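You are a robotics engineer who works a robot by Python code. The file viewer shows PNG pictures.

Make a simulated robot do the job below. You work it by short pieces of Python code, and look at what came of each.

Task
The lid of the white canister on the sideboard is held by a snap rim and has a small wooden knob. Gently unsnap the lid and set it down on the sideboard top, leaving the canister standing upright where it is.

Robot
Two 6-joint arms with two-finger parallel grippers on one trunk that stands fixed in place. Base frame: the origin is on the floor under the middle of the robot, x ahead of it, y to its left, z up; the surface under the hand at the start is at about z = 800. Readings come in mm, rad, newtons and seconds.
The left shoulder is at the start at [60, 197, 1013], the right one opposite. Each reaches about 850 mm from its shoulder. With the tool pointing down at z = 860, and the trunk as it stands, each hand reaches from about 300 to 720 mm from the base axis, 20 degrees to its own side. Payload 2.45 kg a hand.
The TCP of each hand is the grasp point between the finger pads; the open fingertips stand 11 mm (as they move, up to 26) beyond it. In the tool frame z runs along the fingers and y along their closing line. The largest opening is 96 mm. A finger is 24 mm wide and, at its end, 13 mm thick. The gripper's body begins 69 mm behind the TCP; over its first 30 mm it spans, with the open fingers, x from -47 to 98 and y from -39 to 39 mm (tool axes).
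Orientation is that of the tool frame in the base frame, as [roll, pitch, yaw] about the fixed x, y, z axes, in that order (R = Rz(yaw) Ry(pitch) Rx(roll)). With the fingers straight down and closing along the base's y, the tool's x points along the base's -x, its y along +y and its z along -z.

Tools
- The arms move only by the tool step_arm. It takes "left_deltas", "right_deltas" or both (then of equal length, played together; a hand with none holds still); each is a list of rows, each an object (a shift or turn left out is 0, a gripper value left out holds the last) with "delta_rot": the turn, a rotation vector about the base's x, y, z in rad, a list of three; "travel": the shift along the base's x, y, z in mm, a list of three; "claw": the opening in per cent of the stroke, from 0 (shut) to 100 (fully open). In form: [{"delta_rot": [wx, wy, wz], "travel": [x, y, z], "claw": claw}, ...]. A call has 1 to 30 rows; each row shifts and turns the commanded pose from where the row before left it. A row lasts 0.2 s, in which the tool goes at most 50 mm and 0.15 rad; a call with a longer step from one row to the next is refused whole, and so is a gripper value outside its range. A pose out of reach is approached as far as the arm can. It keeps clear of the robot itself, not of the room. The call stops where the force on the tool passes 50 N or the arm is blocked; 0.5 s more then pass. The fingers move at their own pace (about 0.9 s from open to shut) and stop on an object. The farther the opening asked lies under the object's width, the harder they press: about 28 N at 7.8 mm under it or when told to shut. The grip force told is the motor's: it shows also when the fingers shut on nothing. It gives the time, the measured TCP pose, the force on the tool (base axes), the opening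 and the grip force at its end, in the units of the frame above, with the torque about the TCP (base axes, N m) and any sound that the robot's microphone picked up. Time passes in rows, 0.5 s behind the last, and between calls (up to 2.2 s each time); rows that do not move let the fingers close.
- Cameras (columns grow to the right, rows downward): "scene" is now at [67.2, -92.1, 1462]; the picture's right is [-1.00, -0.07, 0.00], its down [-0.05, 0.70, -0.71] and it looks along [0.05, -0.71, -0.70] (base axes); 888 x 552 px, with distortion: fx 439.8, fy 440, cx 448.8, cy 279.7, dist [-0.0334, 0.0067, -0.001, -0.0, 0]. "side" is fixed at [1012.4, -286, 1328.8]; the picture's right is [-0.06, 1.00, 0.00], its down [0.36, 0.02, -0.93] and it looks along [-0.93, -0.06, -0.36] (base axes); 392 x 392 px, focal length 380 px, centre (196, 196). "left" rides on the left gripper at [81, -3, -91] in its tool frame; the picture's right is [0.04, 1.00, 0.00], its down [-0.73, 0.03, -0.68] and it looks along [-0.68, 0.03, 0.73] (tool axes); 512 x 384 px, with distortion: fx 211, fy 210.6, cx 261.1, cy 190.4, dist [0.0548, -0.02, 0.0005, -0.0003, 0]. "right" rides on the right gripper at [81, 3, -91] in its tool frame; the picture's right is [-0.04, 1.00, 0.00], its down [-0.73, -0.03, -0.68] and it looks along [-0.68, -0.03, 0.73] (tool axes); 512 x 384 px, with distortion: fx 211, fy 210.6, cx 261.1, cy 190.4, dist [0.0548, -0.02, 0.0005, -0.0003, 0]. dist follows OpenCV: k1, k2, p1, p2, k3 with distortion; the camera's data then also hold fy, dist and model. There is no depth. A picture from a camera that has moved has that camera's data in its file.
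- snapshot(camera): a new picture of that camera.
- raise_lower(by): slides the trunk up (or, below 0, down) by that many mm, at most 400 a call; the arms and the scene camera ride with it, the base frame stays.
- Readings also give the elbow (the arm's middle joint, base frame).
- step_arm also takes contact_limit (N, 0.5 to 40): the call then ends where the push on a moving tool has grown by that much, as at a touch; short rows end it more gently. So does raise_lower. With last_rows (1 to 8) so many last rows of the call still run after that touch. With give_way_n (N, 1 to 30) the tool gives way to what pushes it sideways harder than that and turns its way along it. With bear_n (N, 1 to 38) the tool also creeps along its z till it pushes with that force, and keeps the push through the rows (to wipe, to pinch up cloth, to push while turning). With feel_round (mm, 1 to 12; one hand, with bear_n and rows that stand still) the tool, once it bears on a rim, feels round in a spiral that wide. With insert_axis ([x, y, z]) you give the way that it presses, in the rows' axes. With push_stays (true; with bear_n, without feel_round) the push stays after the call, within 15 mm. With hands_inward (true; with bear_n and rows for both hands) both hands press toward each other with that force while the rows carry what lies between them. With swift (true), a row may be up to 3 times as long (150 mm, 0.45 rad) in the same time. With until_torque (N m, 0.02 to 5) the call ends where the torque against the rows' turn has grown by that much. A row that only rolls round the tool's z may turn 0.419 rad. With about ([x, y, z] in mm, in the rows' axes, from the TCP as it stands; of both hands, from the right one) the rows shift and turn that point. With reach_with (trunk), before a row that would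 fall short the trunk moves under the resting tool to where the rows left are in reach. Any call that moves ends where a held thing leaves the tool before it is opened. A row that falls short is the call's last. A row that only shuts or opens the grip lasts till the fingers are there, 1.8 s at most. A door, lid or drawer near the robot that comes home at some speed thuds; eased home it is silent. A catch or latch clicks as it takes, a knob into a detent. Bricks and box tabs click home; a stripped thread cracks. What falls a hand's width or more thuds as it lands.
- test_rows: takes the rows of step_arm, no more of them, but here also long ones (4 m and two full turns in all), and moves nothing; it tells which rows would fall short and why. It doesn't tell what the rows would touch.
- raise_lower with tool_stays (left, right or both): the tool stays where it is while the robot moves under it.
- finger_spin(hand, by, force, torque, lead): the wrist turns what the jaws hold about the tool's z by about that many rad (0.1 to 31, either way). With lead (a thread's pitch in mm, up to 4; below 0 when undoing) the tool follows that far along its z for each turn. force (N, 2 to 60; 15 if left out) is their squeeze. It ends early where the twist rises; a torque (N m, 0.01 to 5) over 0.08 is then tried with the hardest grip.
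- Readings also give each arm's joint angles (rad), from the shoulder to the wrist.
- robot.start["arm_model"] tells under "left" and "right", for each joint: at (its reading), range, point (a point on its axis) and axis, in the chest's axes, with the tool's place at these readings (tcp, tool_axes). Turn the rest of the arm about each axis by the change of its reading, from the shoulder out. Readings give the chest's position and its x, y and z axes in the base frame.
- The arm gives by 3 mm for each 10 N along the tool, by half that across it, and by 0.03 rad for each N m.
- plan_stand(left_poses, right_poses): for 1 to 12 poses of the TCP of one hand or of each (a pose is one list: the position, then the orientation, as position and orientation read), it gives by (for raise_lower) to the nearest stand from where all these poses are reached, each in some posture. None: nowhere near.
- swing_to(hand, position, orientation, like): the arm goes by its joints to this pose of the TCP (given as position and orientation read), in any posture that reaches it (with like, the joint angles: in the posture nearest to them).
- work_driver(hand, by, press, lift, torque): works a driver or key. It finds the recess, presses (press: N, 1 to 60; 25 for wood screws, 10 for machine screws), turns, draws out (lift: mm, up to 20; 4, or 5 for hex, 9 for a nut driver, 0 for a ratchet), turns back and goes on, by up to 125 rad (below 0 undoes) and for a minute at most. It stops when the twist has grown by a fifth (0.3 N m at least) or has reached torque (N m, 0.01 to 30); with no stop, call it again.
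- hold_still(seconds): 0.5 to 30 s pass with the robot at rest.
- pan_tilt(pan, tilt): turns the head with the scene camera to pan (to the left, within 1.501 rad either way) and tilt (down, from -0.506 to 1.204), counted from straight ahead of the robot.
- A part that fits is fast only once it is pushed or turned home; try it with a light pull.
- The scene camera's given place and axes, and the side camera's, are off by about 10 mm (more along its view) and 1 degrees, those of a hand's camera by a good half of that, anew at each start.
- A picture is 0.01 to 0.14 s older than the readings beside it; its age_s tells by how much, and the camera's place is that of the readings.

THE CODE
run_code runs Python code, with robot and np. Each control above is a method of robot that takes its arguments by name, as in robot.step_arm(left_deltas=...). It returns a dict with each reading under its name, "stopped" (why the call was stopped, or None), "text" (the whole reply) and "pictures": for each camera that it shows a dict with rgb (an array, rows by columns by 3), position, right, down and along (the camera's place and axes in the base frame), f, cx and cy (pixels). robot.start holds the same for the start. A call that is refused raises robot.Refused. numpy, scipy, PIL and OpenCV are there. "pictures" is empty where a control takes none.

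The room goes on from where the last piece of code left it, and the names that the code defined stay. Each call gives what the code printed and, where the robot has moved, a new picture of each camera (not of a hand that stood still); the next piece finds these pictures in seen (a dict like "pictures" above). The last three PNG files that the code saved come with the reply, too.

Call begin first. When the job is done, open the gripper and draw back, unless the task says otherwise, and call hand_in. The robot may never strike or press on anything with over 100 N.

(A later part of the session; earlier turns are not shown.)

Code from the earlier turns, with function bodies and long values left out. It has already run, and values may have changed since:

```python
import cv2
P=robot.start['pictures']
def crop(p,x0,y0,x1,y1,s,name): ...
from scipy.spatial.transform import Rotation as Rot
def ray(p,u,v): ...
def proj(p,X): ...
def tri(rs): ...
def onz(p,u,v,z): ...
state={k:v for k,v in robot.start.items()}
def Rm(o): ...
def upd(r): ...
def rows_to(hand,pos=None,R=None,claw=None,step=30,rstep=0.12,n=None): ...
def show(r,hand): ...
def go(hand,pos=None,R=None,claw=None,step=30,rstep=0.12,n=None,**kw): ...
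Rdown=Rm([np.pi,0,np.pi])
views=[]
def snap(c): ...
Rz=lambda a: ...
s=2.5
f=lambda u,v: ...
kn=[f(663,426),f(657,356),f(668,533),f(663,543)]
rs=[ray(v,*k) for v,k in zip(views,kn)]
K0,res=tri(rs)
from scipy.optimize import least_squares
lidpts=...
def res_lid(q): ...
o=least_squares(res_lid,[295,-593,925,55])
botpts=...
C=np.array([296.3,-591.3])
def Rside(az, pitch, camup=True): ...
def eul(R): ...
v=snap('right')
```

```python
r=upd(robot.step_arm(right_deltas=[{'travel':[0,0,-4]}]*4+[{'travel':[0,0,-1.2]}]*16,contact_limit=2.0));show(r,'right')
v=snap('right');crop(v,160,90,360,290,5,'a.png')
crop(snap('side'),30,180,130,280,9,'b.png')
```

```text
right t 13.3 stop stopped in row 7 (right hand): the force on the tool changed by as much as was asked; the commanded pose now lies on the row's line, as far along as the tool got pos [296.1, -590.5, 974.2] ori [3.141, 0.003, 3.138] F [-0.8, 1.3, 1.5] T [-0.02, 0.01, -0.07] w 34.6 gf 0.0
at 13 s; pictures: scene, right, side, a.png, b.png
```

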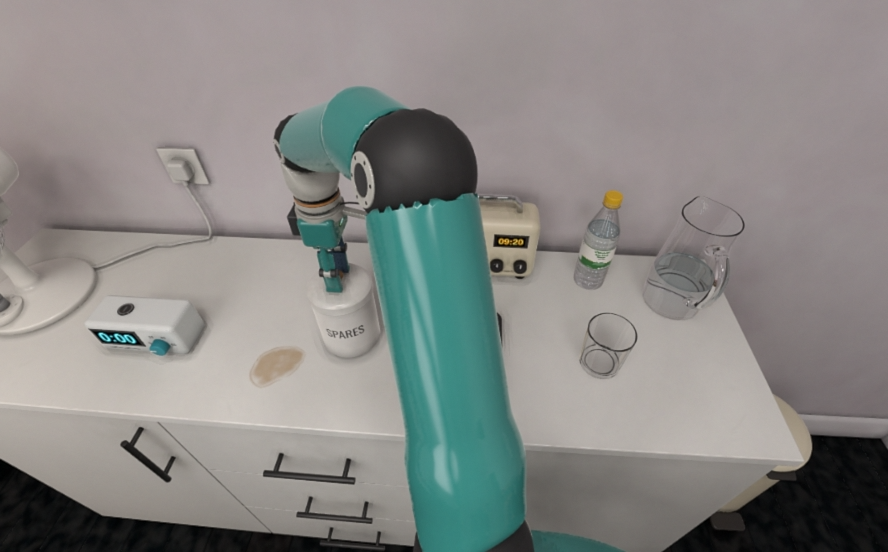

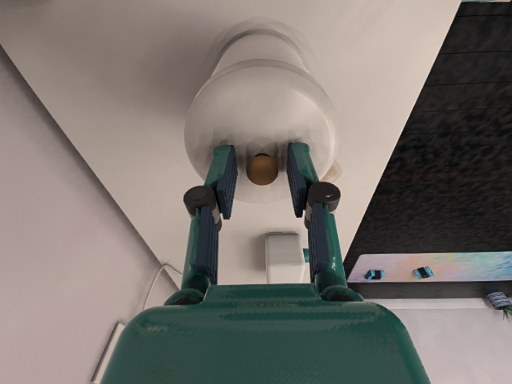

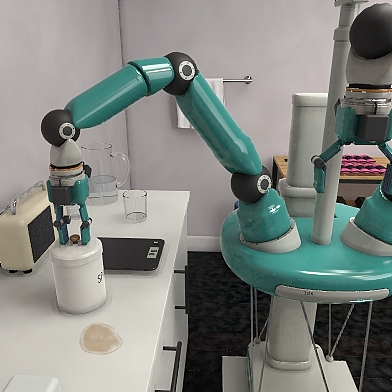

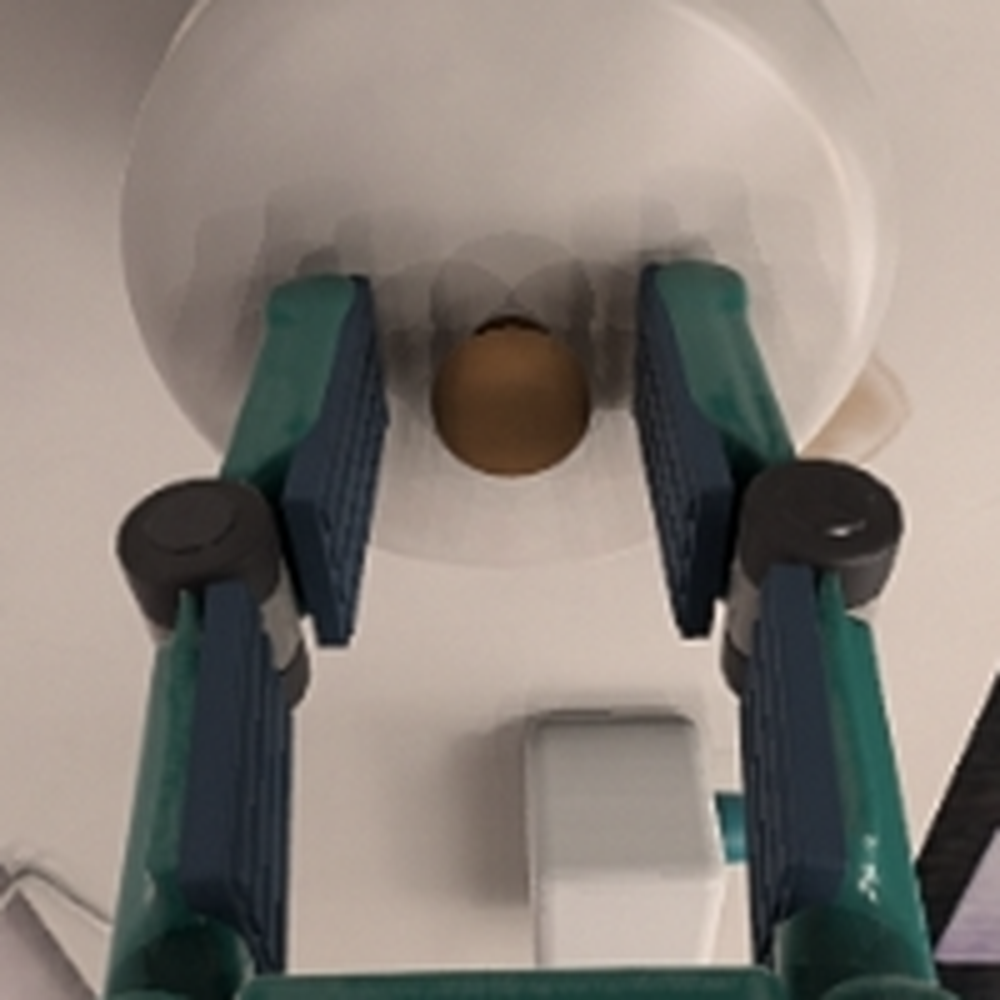

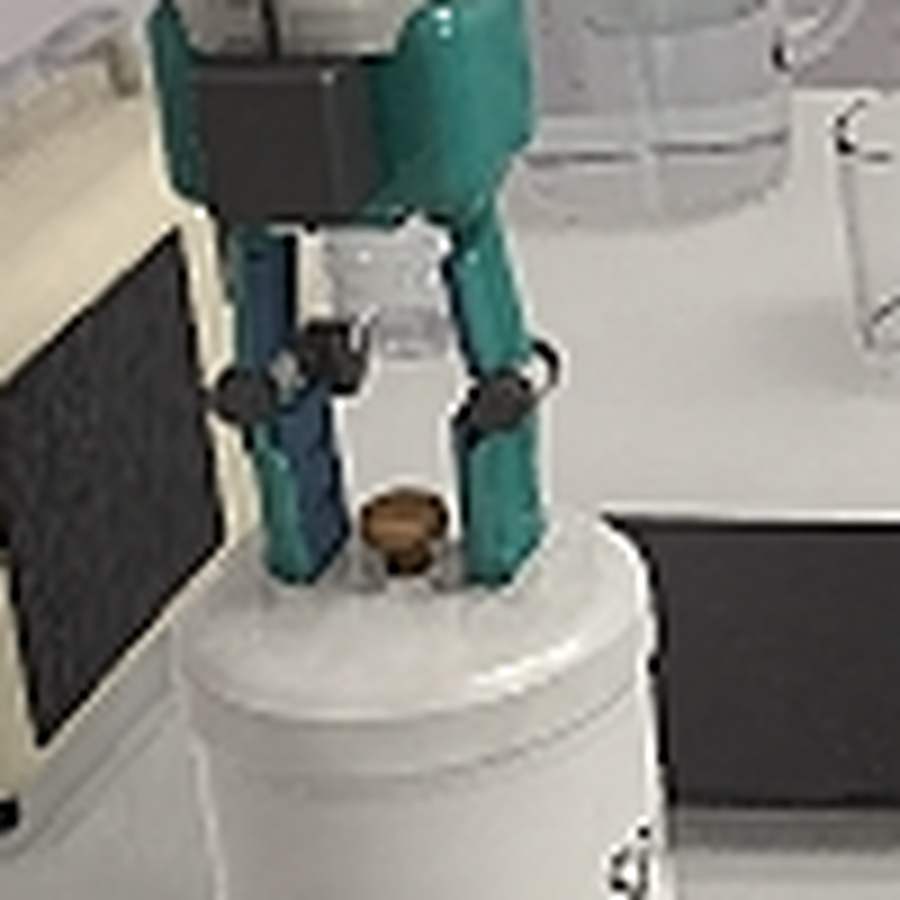

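```python
r=upd(robot.hold_still(seconds=1));show(r,'right')
r=upd(robot.step_arm(right_deltas=[{'travel':[0,0,-0.7]}]*14,contact_limit=3.0));show(r,'right')
r=upd(robot.hold_still(seconds=1));show(r,'right')
v=snap('right');crop(v,160,90,360,290,5,'a.png')
crop(snap('side'),30,180,130,280,9,'b.png')
```

```text
right t 14.3 stop None pos [296.1, -590.5, 974.2] ori [3.141, 0.003, 3.138] F [-1.1, 0.0, 1.7] T [-0.06, 0.06, -0.05] w 34.6 gf 0.2
right t 15.7 stop stopped in row 4 (right hand): the force on the tool changed by as much as was asked; the commanded pose now lies on the row's line, as far along as the tool got pos [296.3, -590.4, 974.2] ori [-3.14, 0.0, 3.137] F [-0.6, 0.4, 1.4] T [0.04, 0.02, 0.01] w 34.6 gf 0.1
right t 16.6 stop None pos [296.3, -590.4, 974.2] ori [-3.14, 0.0, 3.137] F [-0.4, -0.7, 2.6] T [0.03, 0.01, 0.03] w 34.6 gf 0.0
at 17 s; pictures: scene, side, a.png, b.png
```

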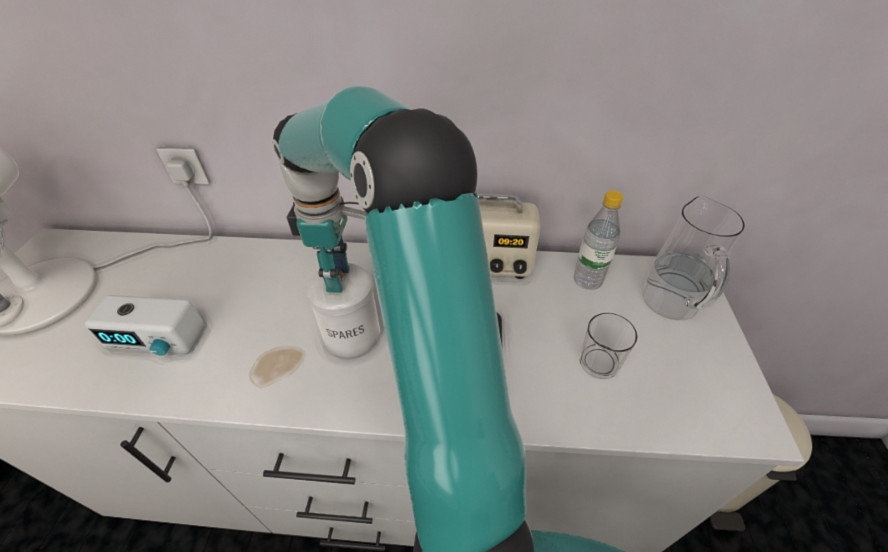

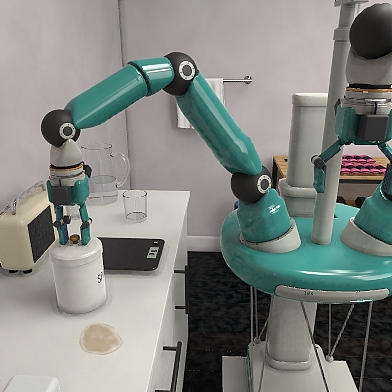

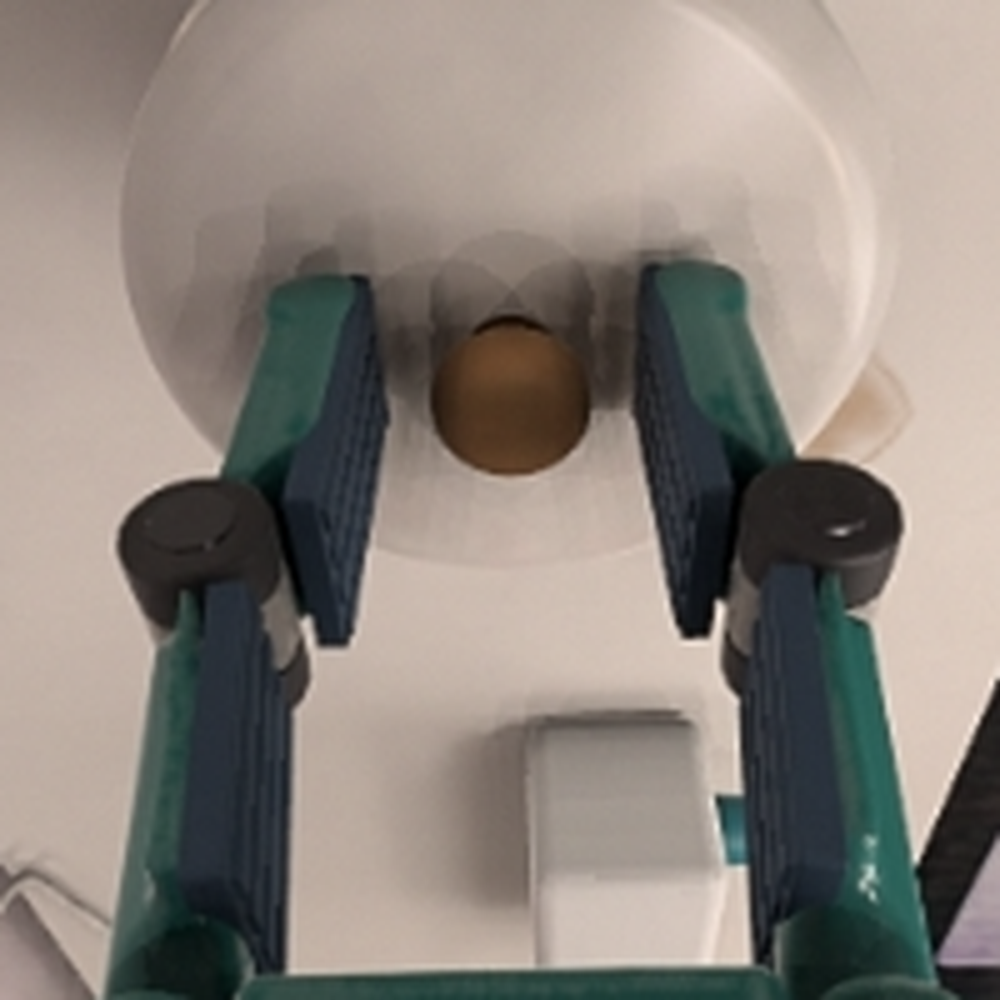

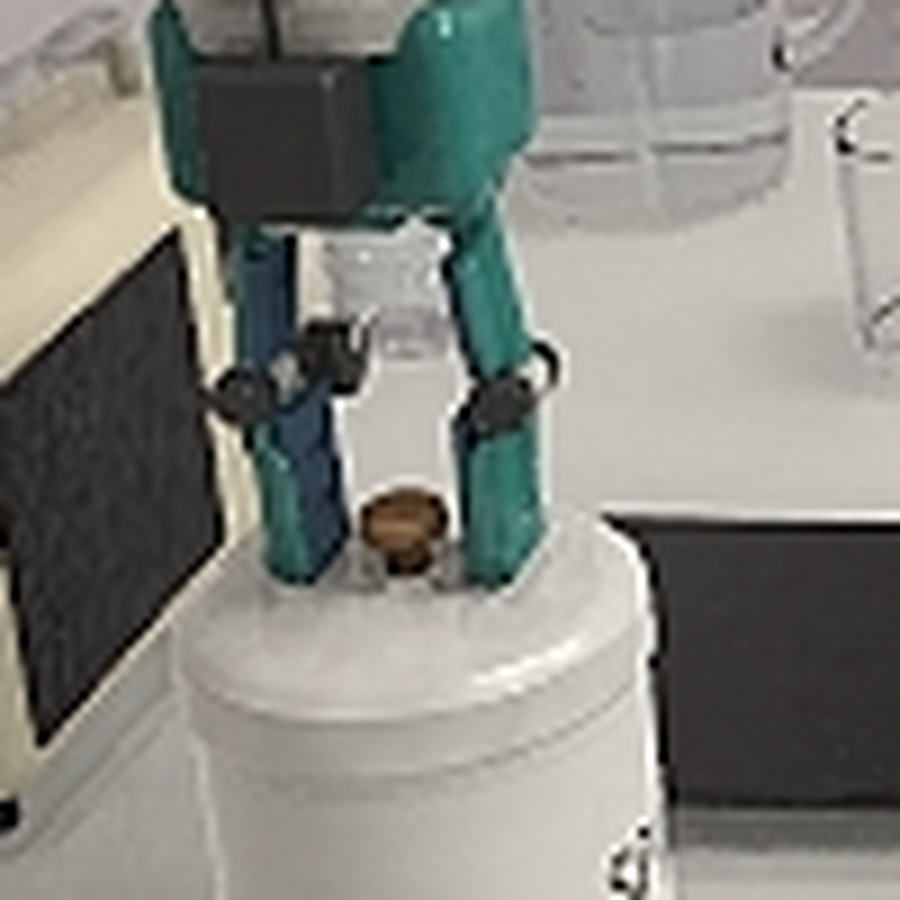

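```python
r=upd(robot.step_arm(right_deltas=[{'travel':[0,0,1.3]}]*2+[{}]*3));show(r,'right')
r=upd(robot.hold_still(seconds=1.5));show(r,'right');F0=np.array(r['right_force'])
r=upd(robot.step_arm(right_deltas=[{'claw':26}]+[{}]*2));show(r,'right')
r=upd(robot.step_arm(right_deltas=[{'claw':0}]+[{}]*3));show(r,'right')
r=upd(robot.hold_still(seconds=1));show(r,'right')
v=snap('right');crop(v,160,90,360,290,5,'a.png')
side0=snap('side');crop(side0,30,200,130,330,8,'b.png')
scene0=snap('scene')
```

```text
right t 17.7 stop None pos [295.0, -590.8, 974.8] ori [-3.138, 0.0, 3.137] F [-0.3, 0.5, 0.4] T [-0.01, 0.02, 0.02] w 34.6 gf 0.0
right t 19.2 stop None pos [295.1, -590.8, 974.8] ori [-3.138, 0.0, 3.139] F [0.2, 0.7, 0.2] T [-0.01, -0.04, 0.02] w 34.6 gf 0.2
right t 20.4 stop None pos [295.5, -590.8, 975.2] ori [-3.138, 0.0, 3.137] F [0.6, -0.1, -0.3] T [0.02, -0.02, -0.01] w 24.7 gf 0.1
right t 21.8 stop None pos [295.4, -591.0, 974.5] ori [-3.138, 0.0, 3.139] F [0.2, 0.5, -0.4] T [-0.04, 0.02, 0.02] w 20.6 gf 28.1
right t 22.8 stop None pos [295.4, -591.0, 974.5] ori [-3.138, -0.002, 3.139] F [0.2, 0.8, -0.2] T [-0.05, 0.01, 0.02] w 20.6 gf 27.9
at 23 s; pictures: scene, right, side, a.png, b.png
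```

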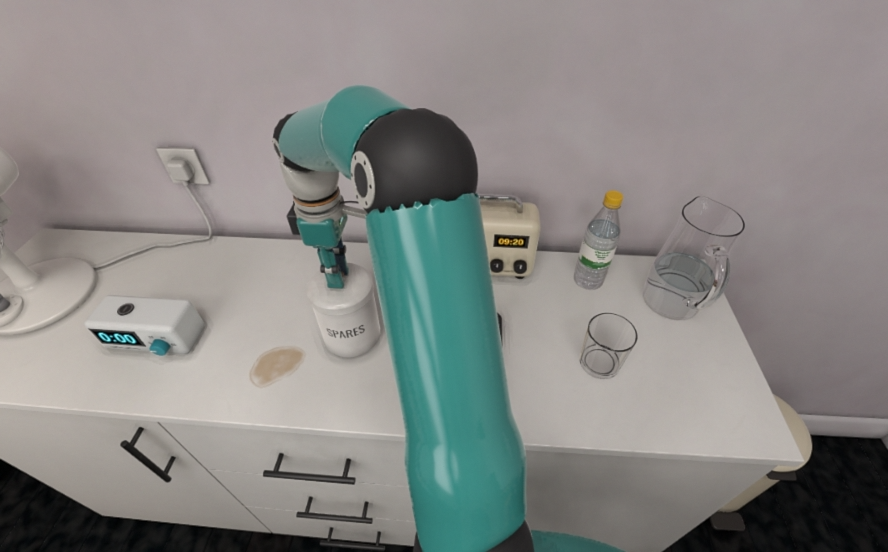

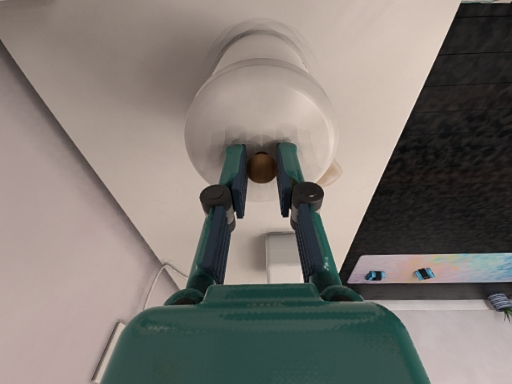

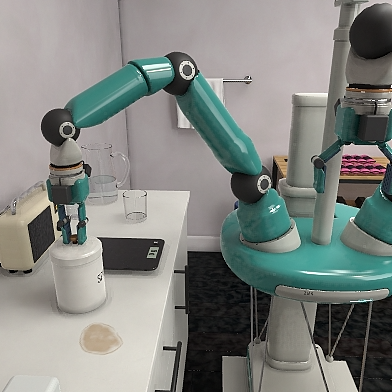

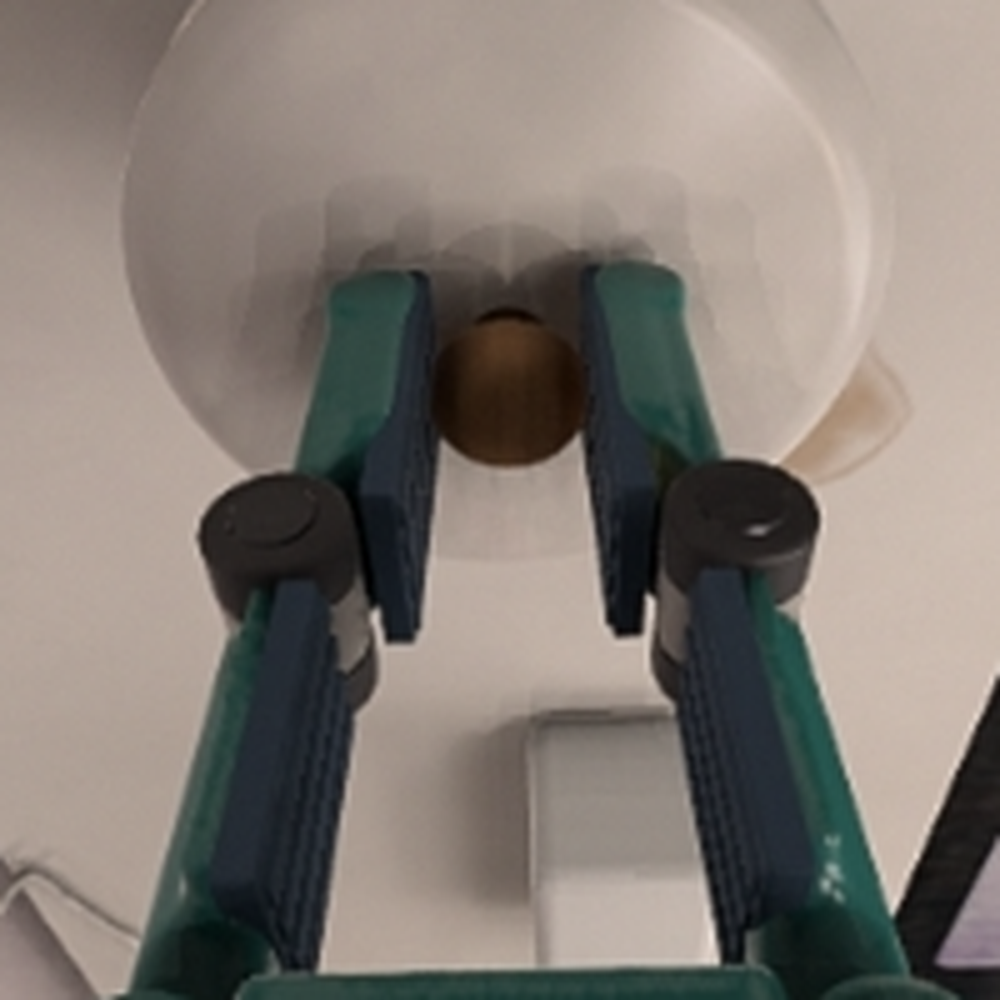

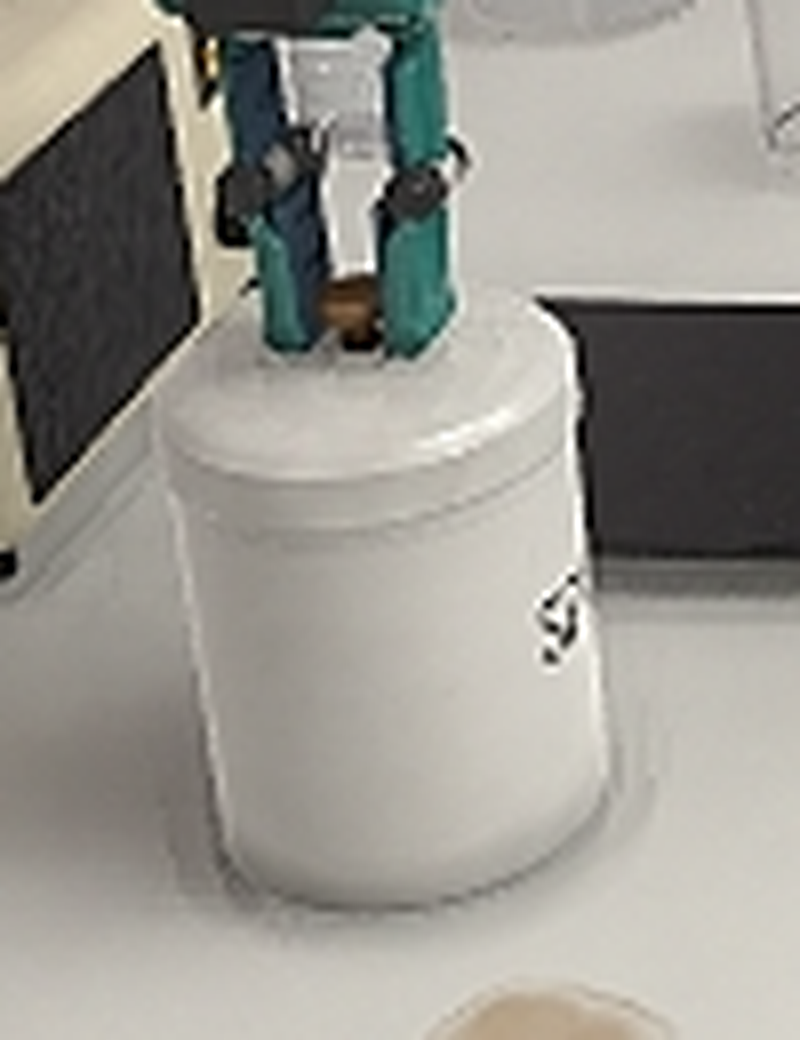

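```python
def extra(r):
    for l in r['text'].split('\n'):
        if not any(l.startswith(k) for k in('time','left_','right_','trunk','chest','head','right joints','left joints')): print('   >>',l)
zg=state['right_position'][2]
for i in range(8):
    r=upd(robot.step_arm(right_deltas=[{'travel':[0,0,0.5]}]*2+[{}]*4));show(r,'right');extra(r)
    if r['stopped'] or r['right_position'][2]>zg+4: break
side1=snap('side');crop(side1,30,200,130,330,8,'b.png')
v=snap('right');crop(v,160,0,360,200,5,'a.png')
```

```text
right t 24.1 stop None pos [296.8, -590.5, 976.3] ori [-3.138, -0.002, 3.137] F [0.6, 0.2, 0.4] T [0.01, -0.01, 0.02] w 20.6 gf 28.2
   >> heard: pop
right t 25.4 stop None pos [296.8, -590.5, 976.3] ori [-3.138, -0.002, 3.137] F [0.2, -0.1, 0.5] T [0.01, -0.05, -0.06] w 20.6 gf 27.9
right t 26.7 stop None pos [297.3, -590.4, 978.3] ori [-3.14, -0.002, 3.137] F [1.0, -0.2, -0.5] T [0.01, 0.02, 0.0] w 20.6 gf 27.4
right t 28.0 stop None pos [296.1, -590.2, 979.8] ori [-3.138, -0.002, 3.137] F [0.5, -0.1, -0.3] T [-0.01, 0.02, 0.0] w 20.6 gf 27.8
at 28 s; pictures: scene, right, side, b.png, a.png
```

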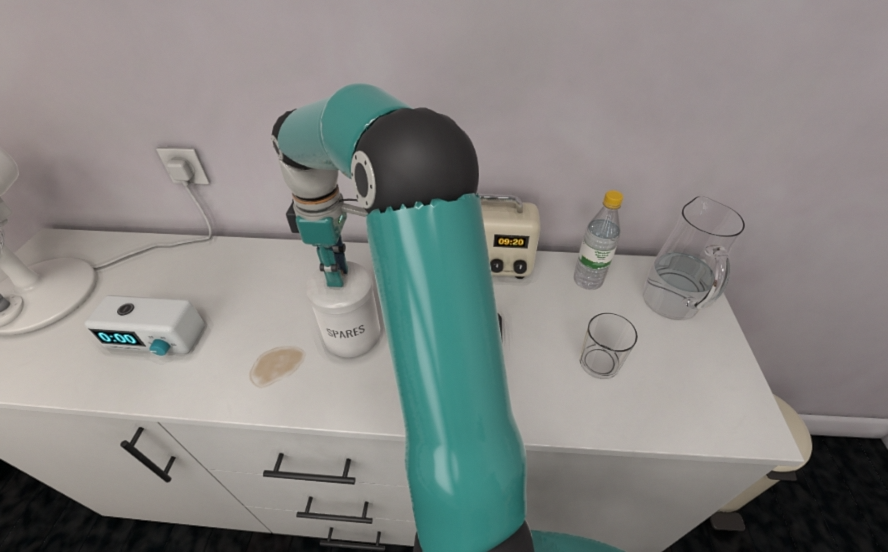

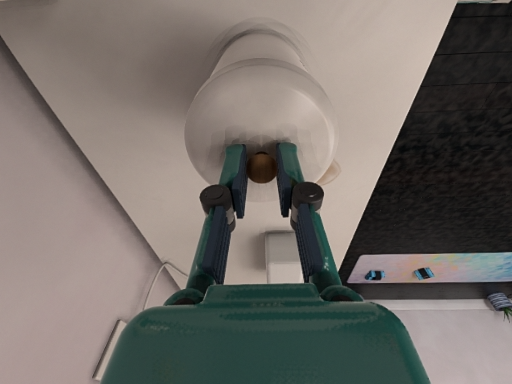

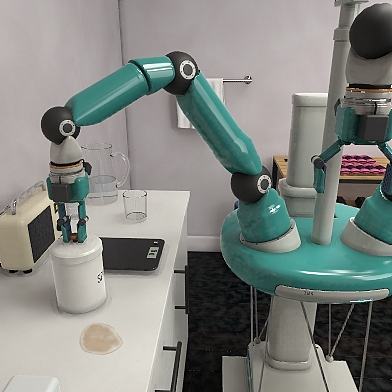

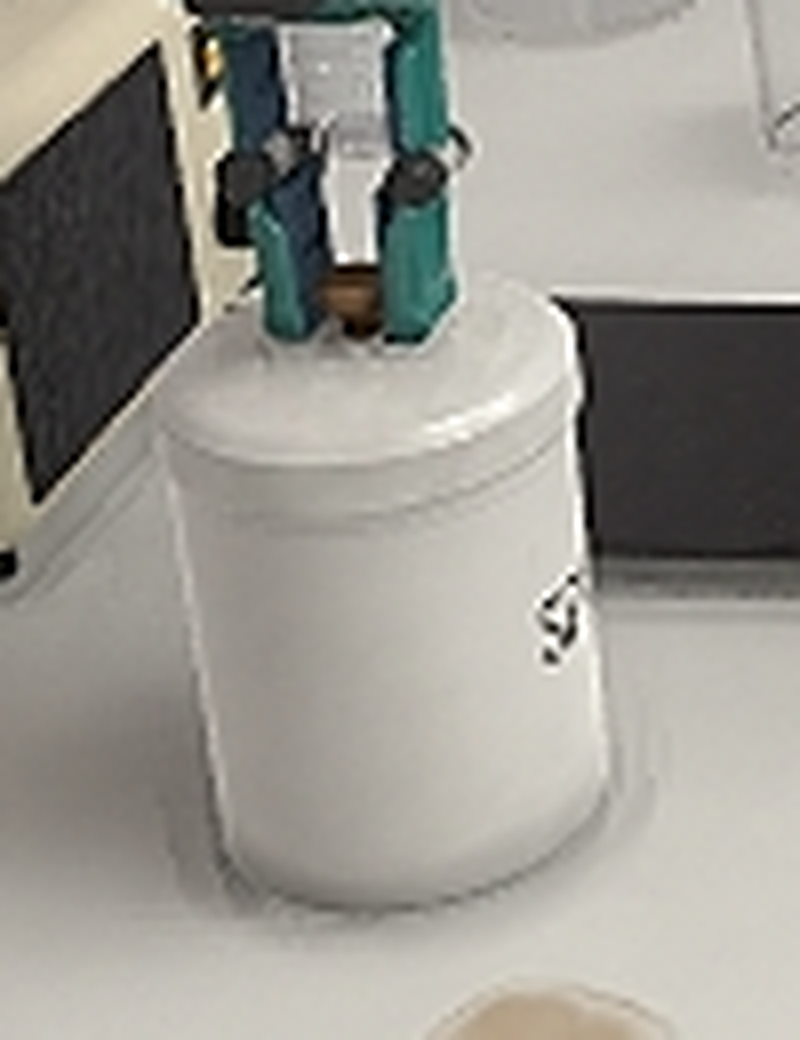

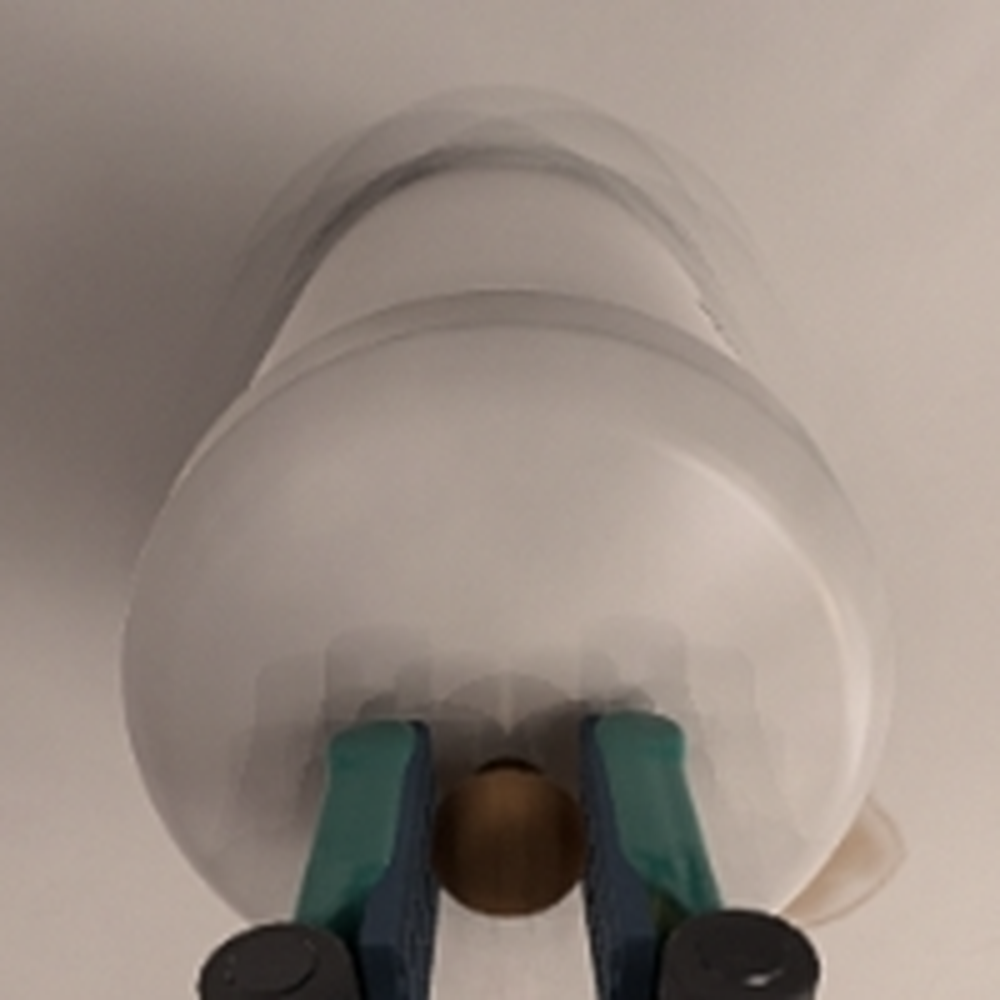

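```python
r=upd(robot.step_arm(right_deltas=[{'travel':[0,0,1.0]}]*16+[{}]*3,contact_limit=4));show(r,'right');extra(r)
if not r['stopped']:
    r=upd(robot.step_arm(right_deltas=[{'travel':[0,0,3.0]}]*12+[{}]*3,contact_limit=4));show(r,'right');extra(r)
crop(snap('side'),20,180,150,330,7,'b.png')
crop(snap('scene'),180,220,440,420,4,'a.png')
```

```text
right t 32.0 stop None pos [296.2, -589.9, 995.1] ori [-3.138, -0.002, 3.137] F [-0.1, 0.4, 0.0] T [0.01, 0.02, -0.03] w 20.6 gf 28.0
right t 35.2 stop None pos [297.3, -590.4, 1030.7] ori [-3.138, -0.002, 3.137] F [-0.1, 0.4, -1.6] T [0.0, 0.0, -0.01] w 20.6 gf 28.1
at 35 s; pictures: scene, right, side, b.png, a.png
```

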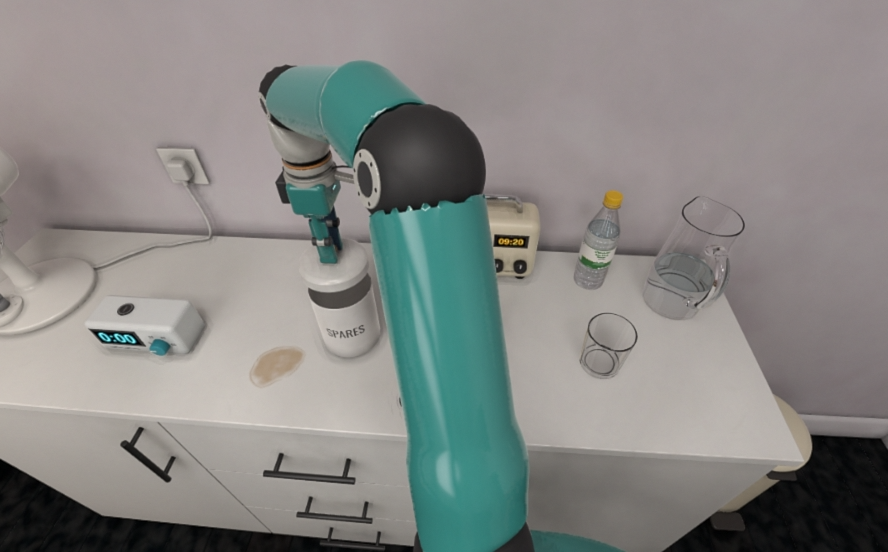

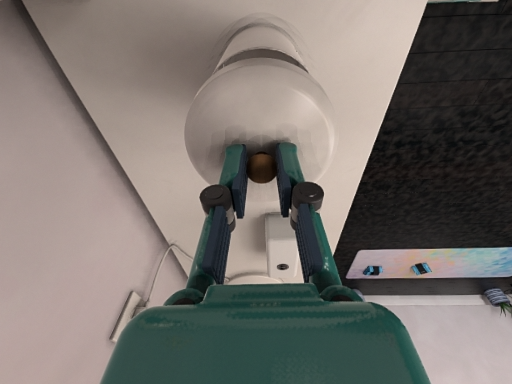

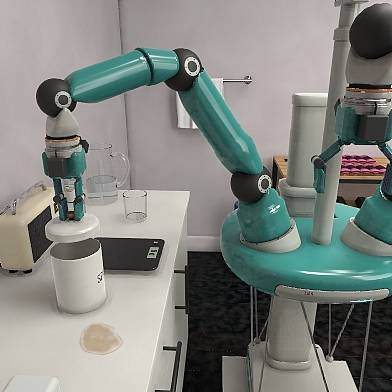

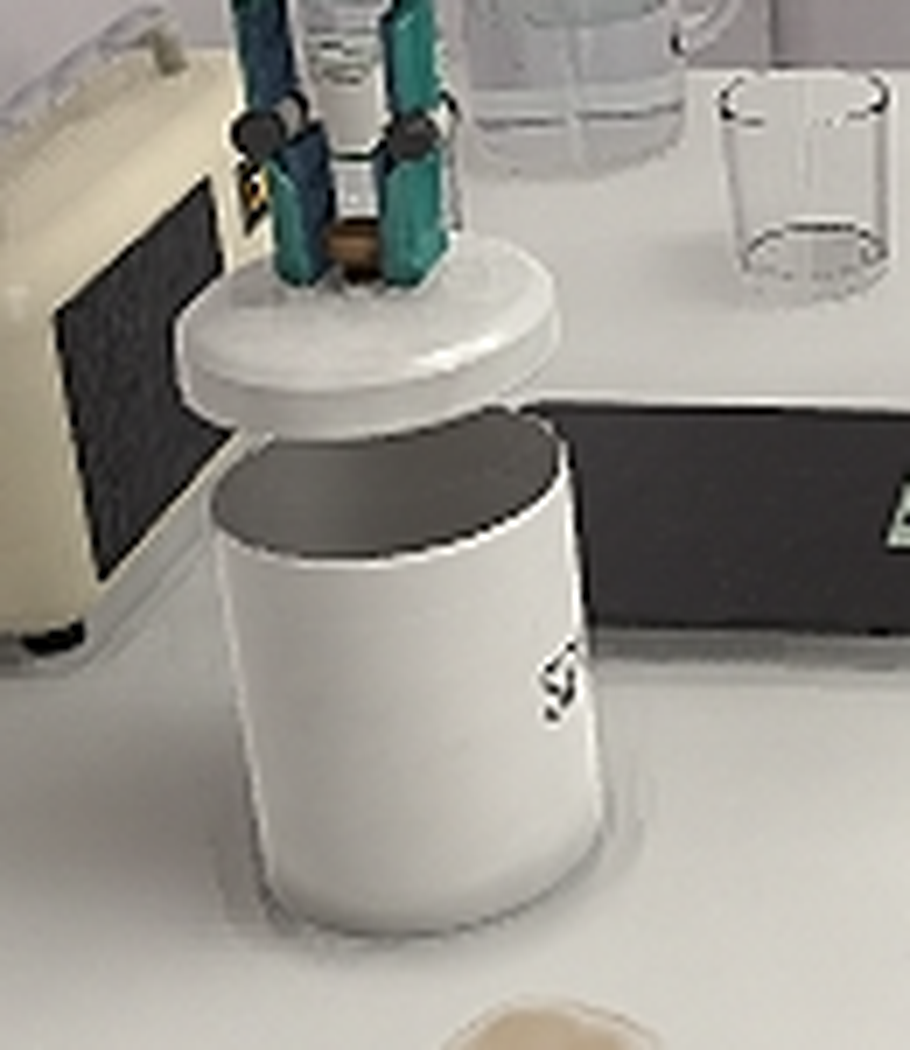

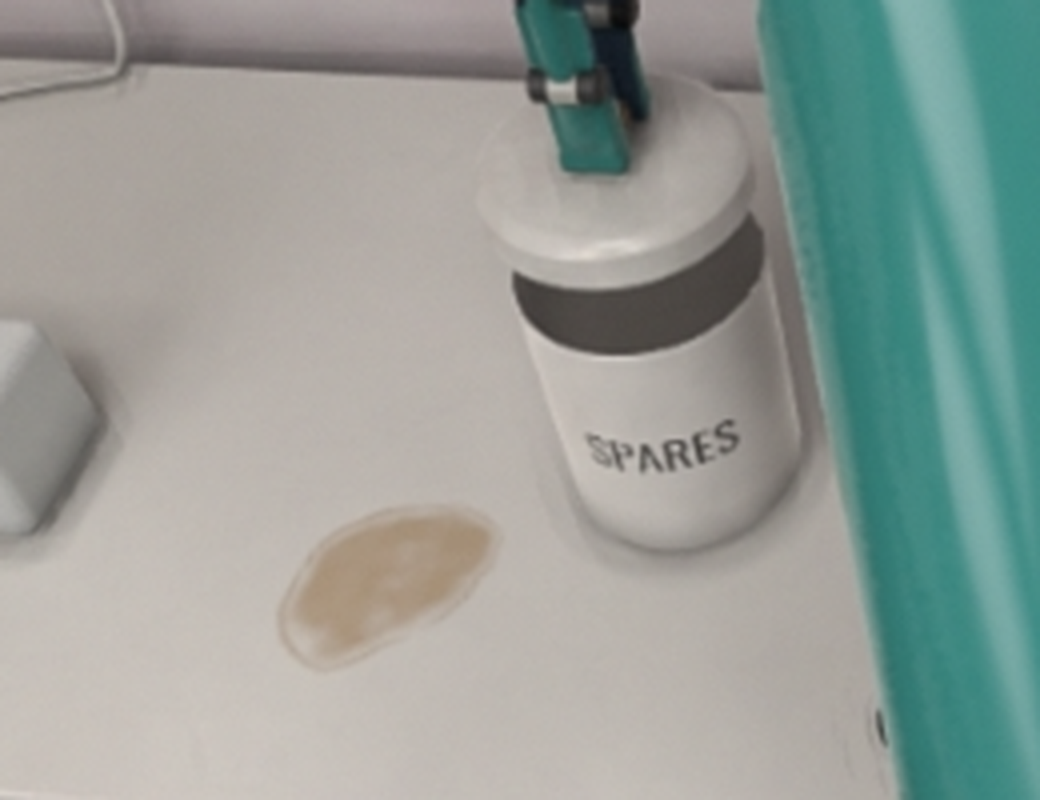

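```python
Rset=Rz(-np.pi/2)@Rdown
T=np.array([432,-660.])
rows=rows_to('right',[*T,1030],Rset,n=1)+[{'travel':[0,0,-190]}]
t=robot.test_rows(right_deltas=rows)['text'];print(t)
if 'every row is in reach' in t:
    r=go('right',[*T,1030],Rset,step=10,rstep=0.07);extra(r)
    sc=snap('scene');im=sc['rgb'].copy()
    a=np.linspace(0,2*np.pi,60)
    for u,v_ in proj(sc,np.c_[T[0]+55*np.cos(a),T[1]+55*np.sin(a),np.full(60,800)]): cv2.circle(im,(int(u),int(v_)),1,(255,0,0),-1)
    crop({'rgb':im},150,180,440,420,4,'a.png')
```

```text
right hand would fall short: row 1 (row 1: the arm is stretched; short by 18.0 mm and 0.175 rad; another posture of the arm reaches the last pose; with reach_with the robot looks for a place from which the rows are in reach)
at 35 s; pictures: scene, side
```

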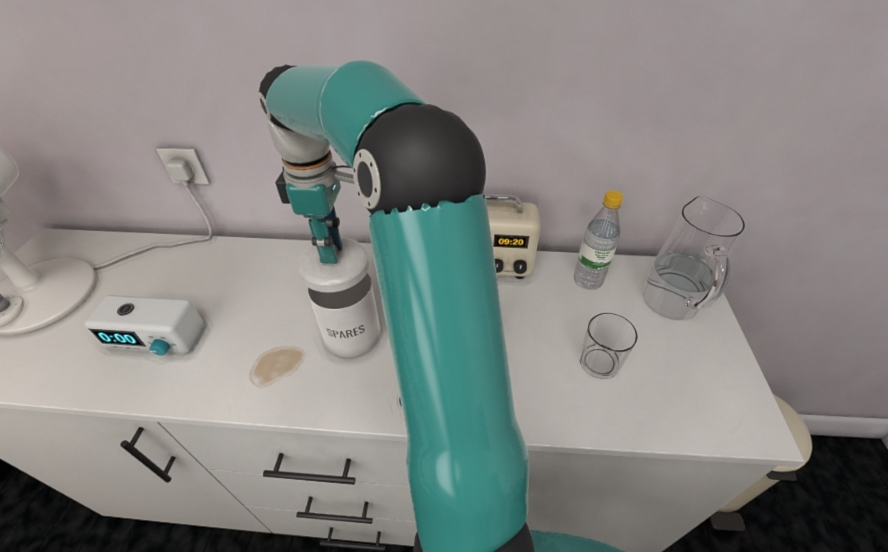

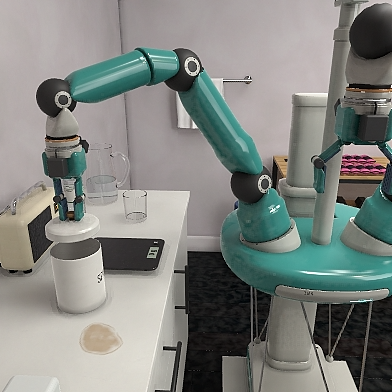

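```python
T=np.array([432,-652.])
rows=rows_to('right',[432,-585,1025],Rset,n=1)+[{'travel':[0,-35,-65]},{'travel':[0,-32,-55]},{'travel':[0,0,-65]}]
t=robot.test_rows(right_deltas=rows)['text'];print(t)
if 'every row is in reach' in t:
    r=go('right',[432,-585,1025],Rset,step=10,rstep=0.07);extra(r)
    sc=snap('scene');im=sc['rgb'].copy()
    a=np.linspace(0,2*np.pi,60)
    for u,v_ in proj(sc,np.c_[T[0]+55*np.cos(a),T[1]+55*np.sin(a),np.full(60,800)]): cv2.circle(im,(int(u),int(v_)),1,(255,0,0),-1)
    crop({'rgb':im},150,180,440,420,4,'a.png')
```

```text
every row is in reach
right t 40.9 stop None pos [430.7, -587.4, 1026.9] ori [-3.14, 0.003, 1.579] F [-1.3, -1.1, -0.6] T [0.0, -0.02, -0.01] w 20.6 gf 28.0
at 41 s; pictures: scene, right, side, a.png
```

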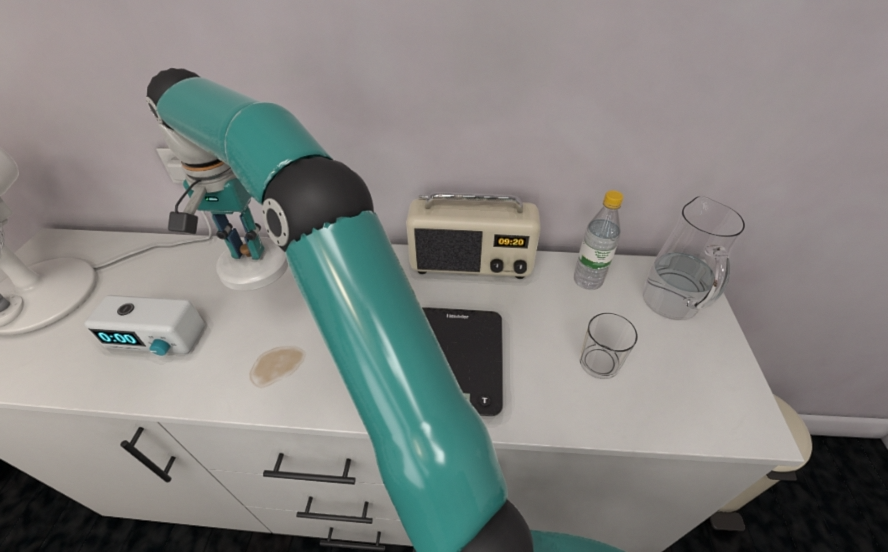

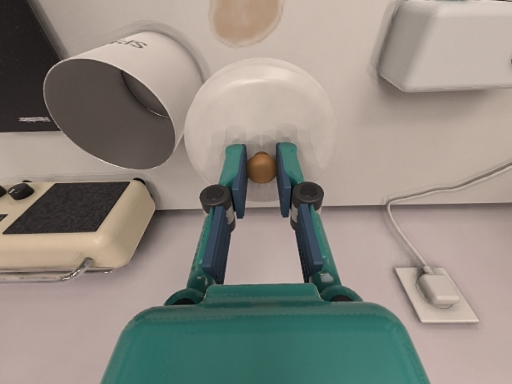

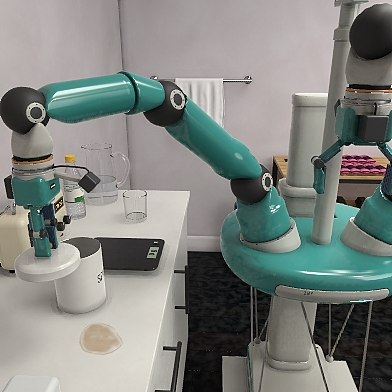

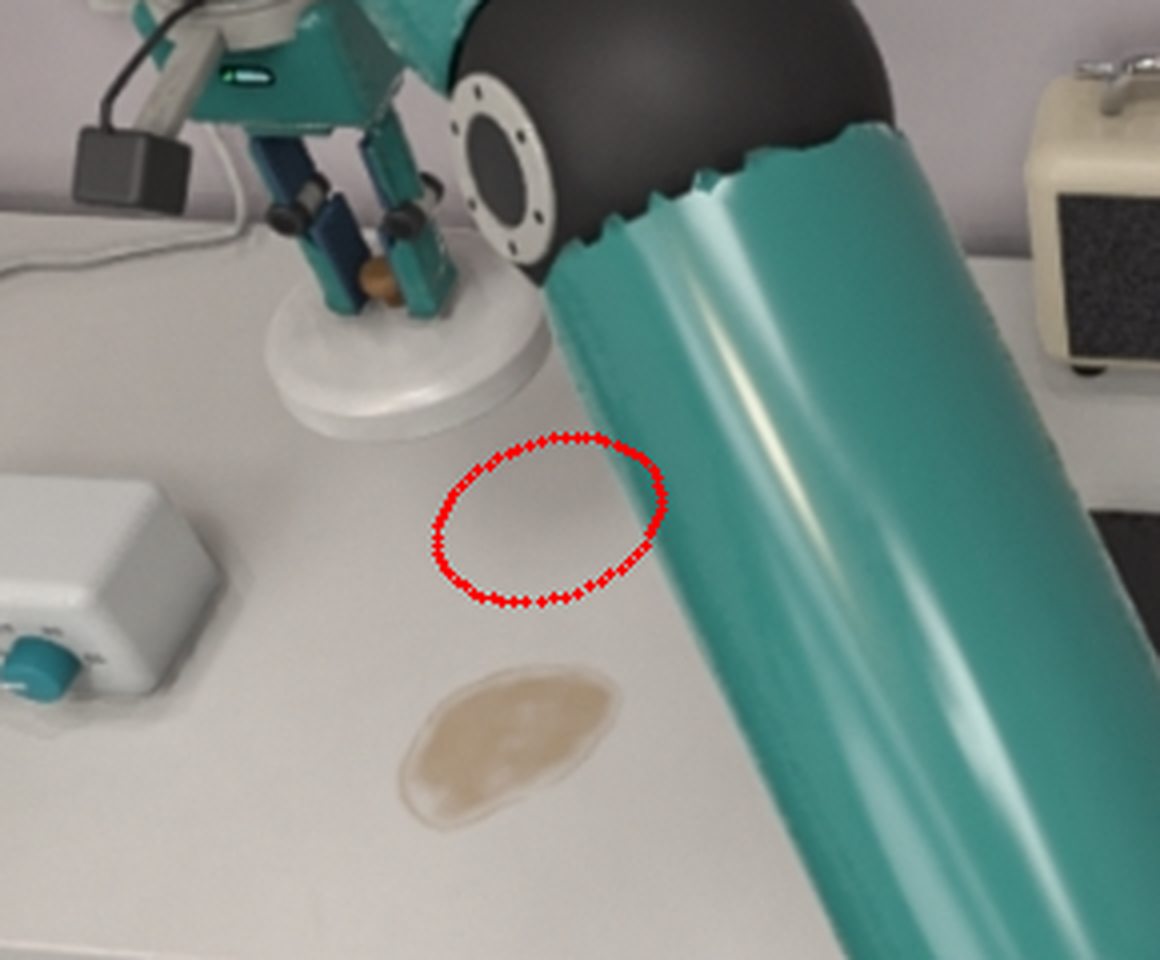

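```python
r=go('right',[433,-620,960],Rset,step=6,contact_limit=6);extra(r)
if not r['stopped']:
    r=go('right',[433,-652,905],Rset,step=6,contact_limit=6);extra(r)
if not r['stopped']:
    r=go('right',[433,-652,882],Rset,step=4,contact_limit=5);extra(r)
crop(snap('side'),0,200,170,370,6,'b.png')
```

```text
right t 44.3 stop None pos [433.9, -619.0, 960.5] ori [3.135, 0.002, 1.57] F [-0.4, 0.3, -1.1] T [-0.01, -0.01, -0.02] w 20.6 gf 28.1
right t 47.3 stop None pos [431.2, -652.1, 905.3] ori [-3.138, -0.001, 1.57] F [0.2, -0.6, -1.5] T [0.01, 0.01, -0.03] w 20.6 gf 27.6
right t 49.0 stop None pos [434.0, -651.2, 881.9] ori [-3.138, -0.001, 1.57] F [0.5, 0.2, 0.3] T [0.0, -0.05, 0.01] w 20.6 gf 27.7
at 49 s; pictures: scene, right, side, b.png
```

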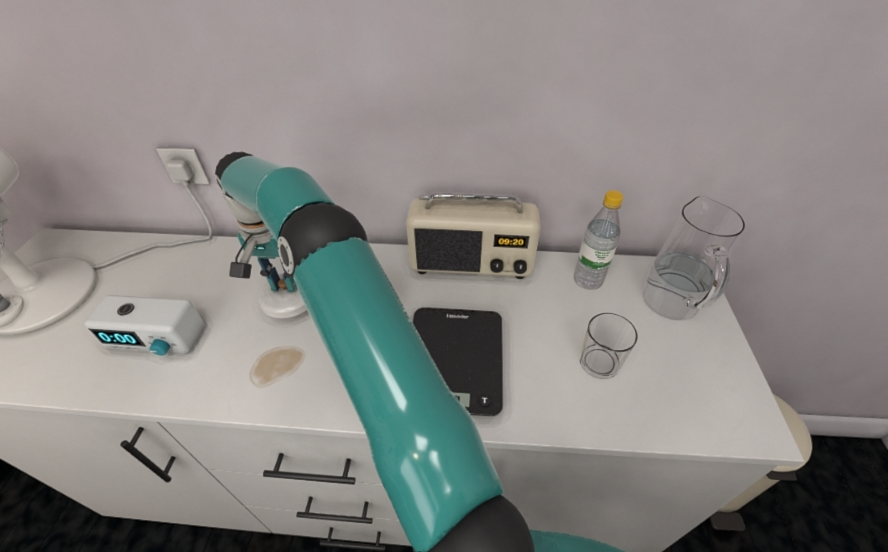

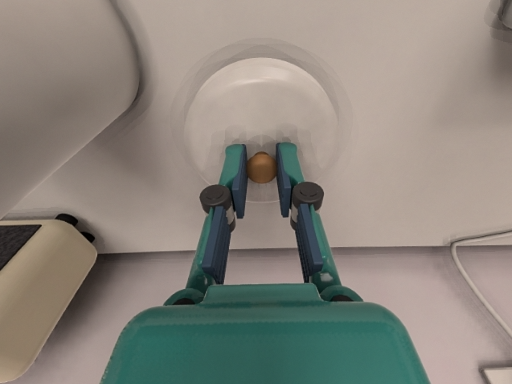

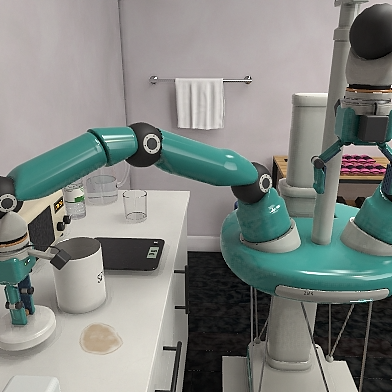

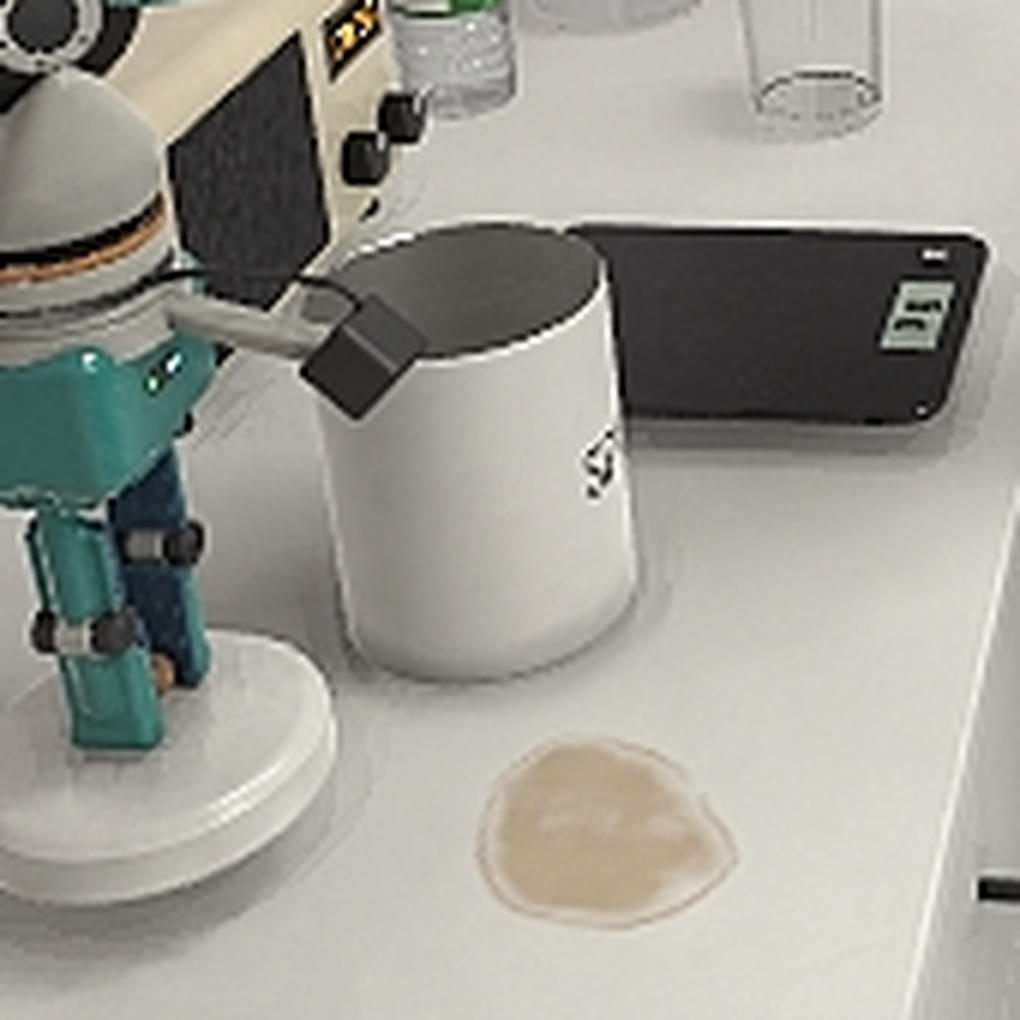

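```python
r=upd(robot.step_arm(right_deltas=[{'travel':[0,0,-1.3]}]*30,contact_limit=2.5));show(r,'right');extra(r)
r=upd(robot.hold_still(seconds=1));show(r,'right')
crop(snap('side'),0,250,120,370,8,'b.png')
```

```text
right t 54.5 stop stopped in row 25 (right hand): the force on the tool changed by as much as was asked; the commanded pose now lies on the row's line, as far along as the tool got pos [433.3, -653.6, 854.3] ori [-3.14, -0.001, 1.57] F [-0.7, -0.5, 4.4] T [-0.03, 0.23, 0.01] w 20.6 gf 28.0
   >> stopped in row 25 (right hand): the force on the tool changed by as much as was asked; the commanded pose now lies on the row's line, as far along as the tool got
right t 55.5 stop None pos [433.4, -653.5, 854.3] ori [-3.14, -0.001, 1.57] F [-0.6, -0.9, 1.7] T [0.09, -0.12, -0.01] w 20.6 gf 27.9
at 55 s; pictures: scene, right, side, b.png
```

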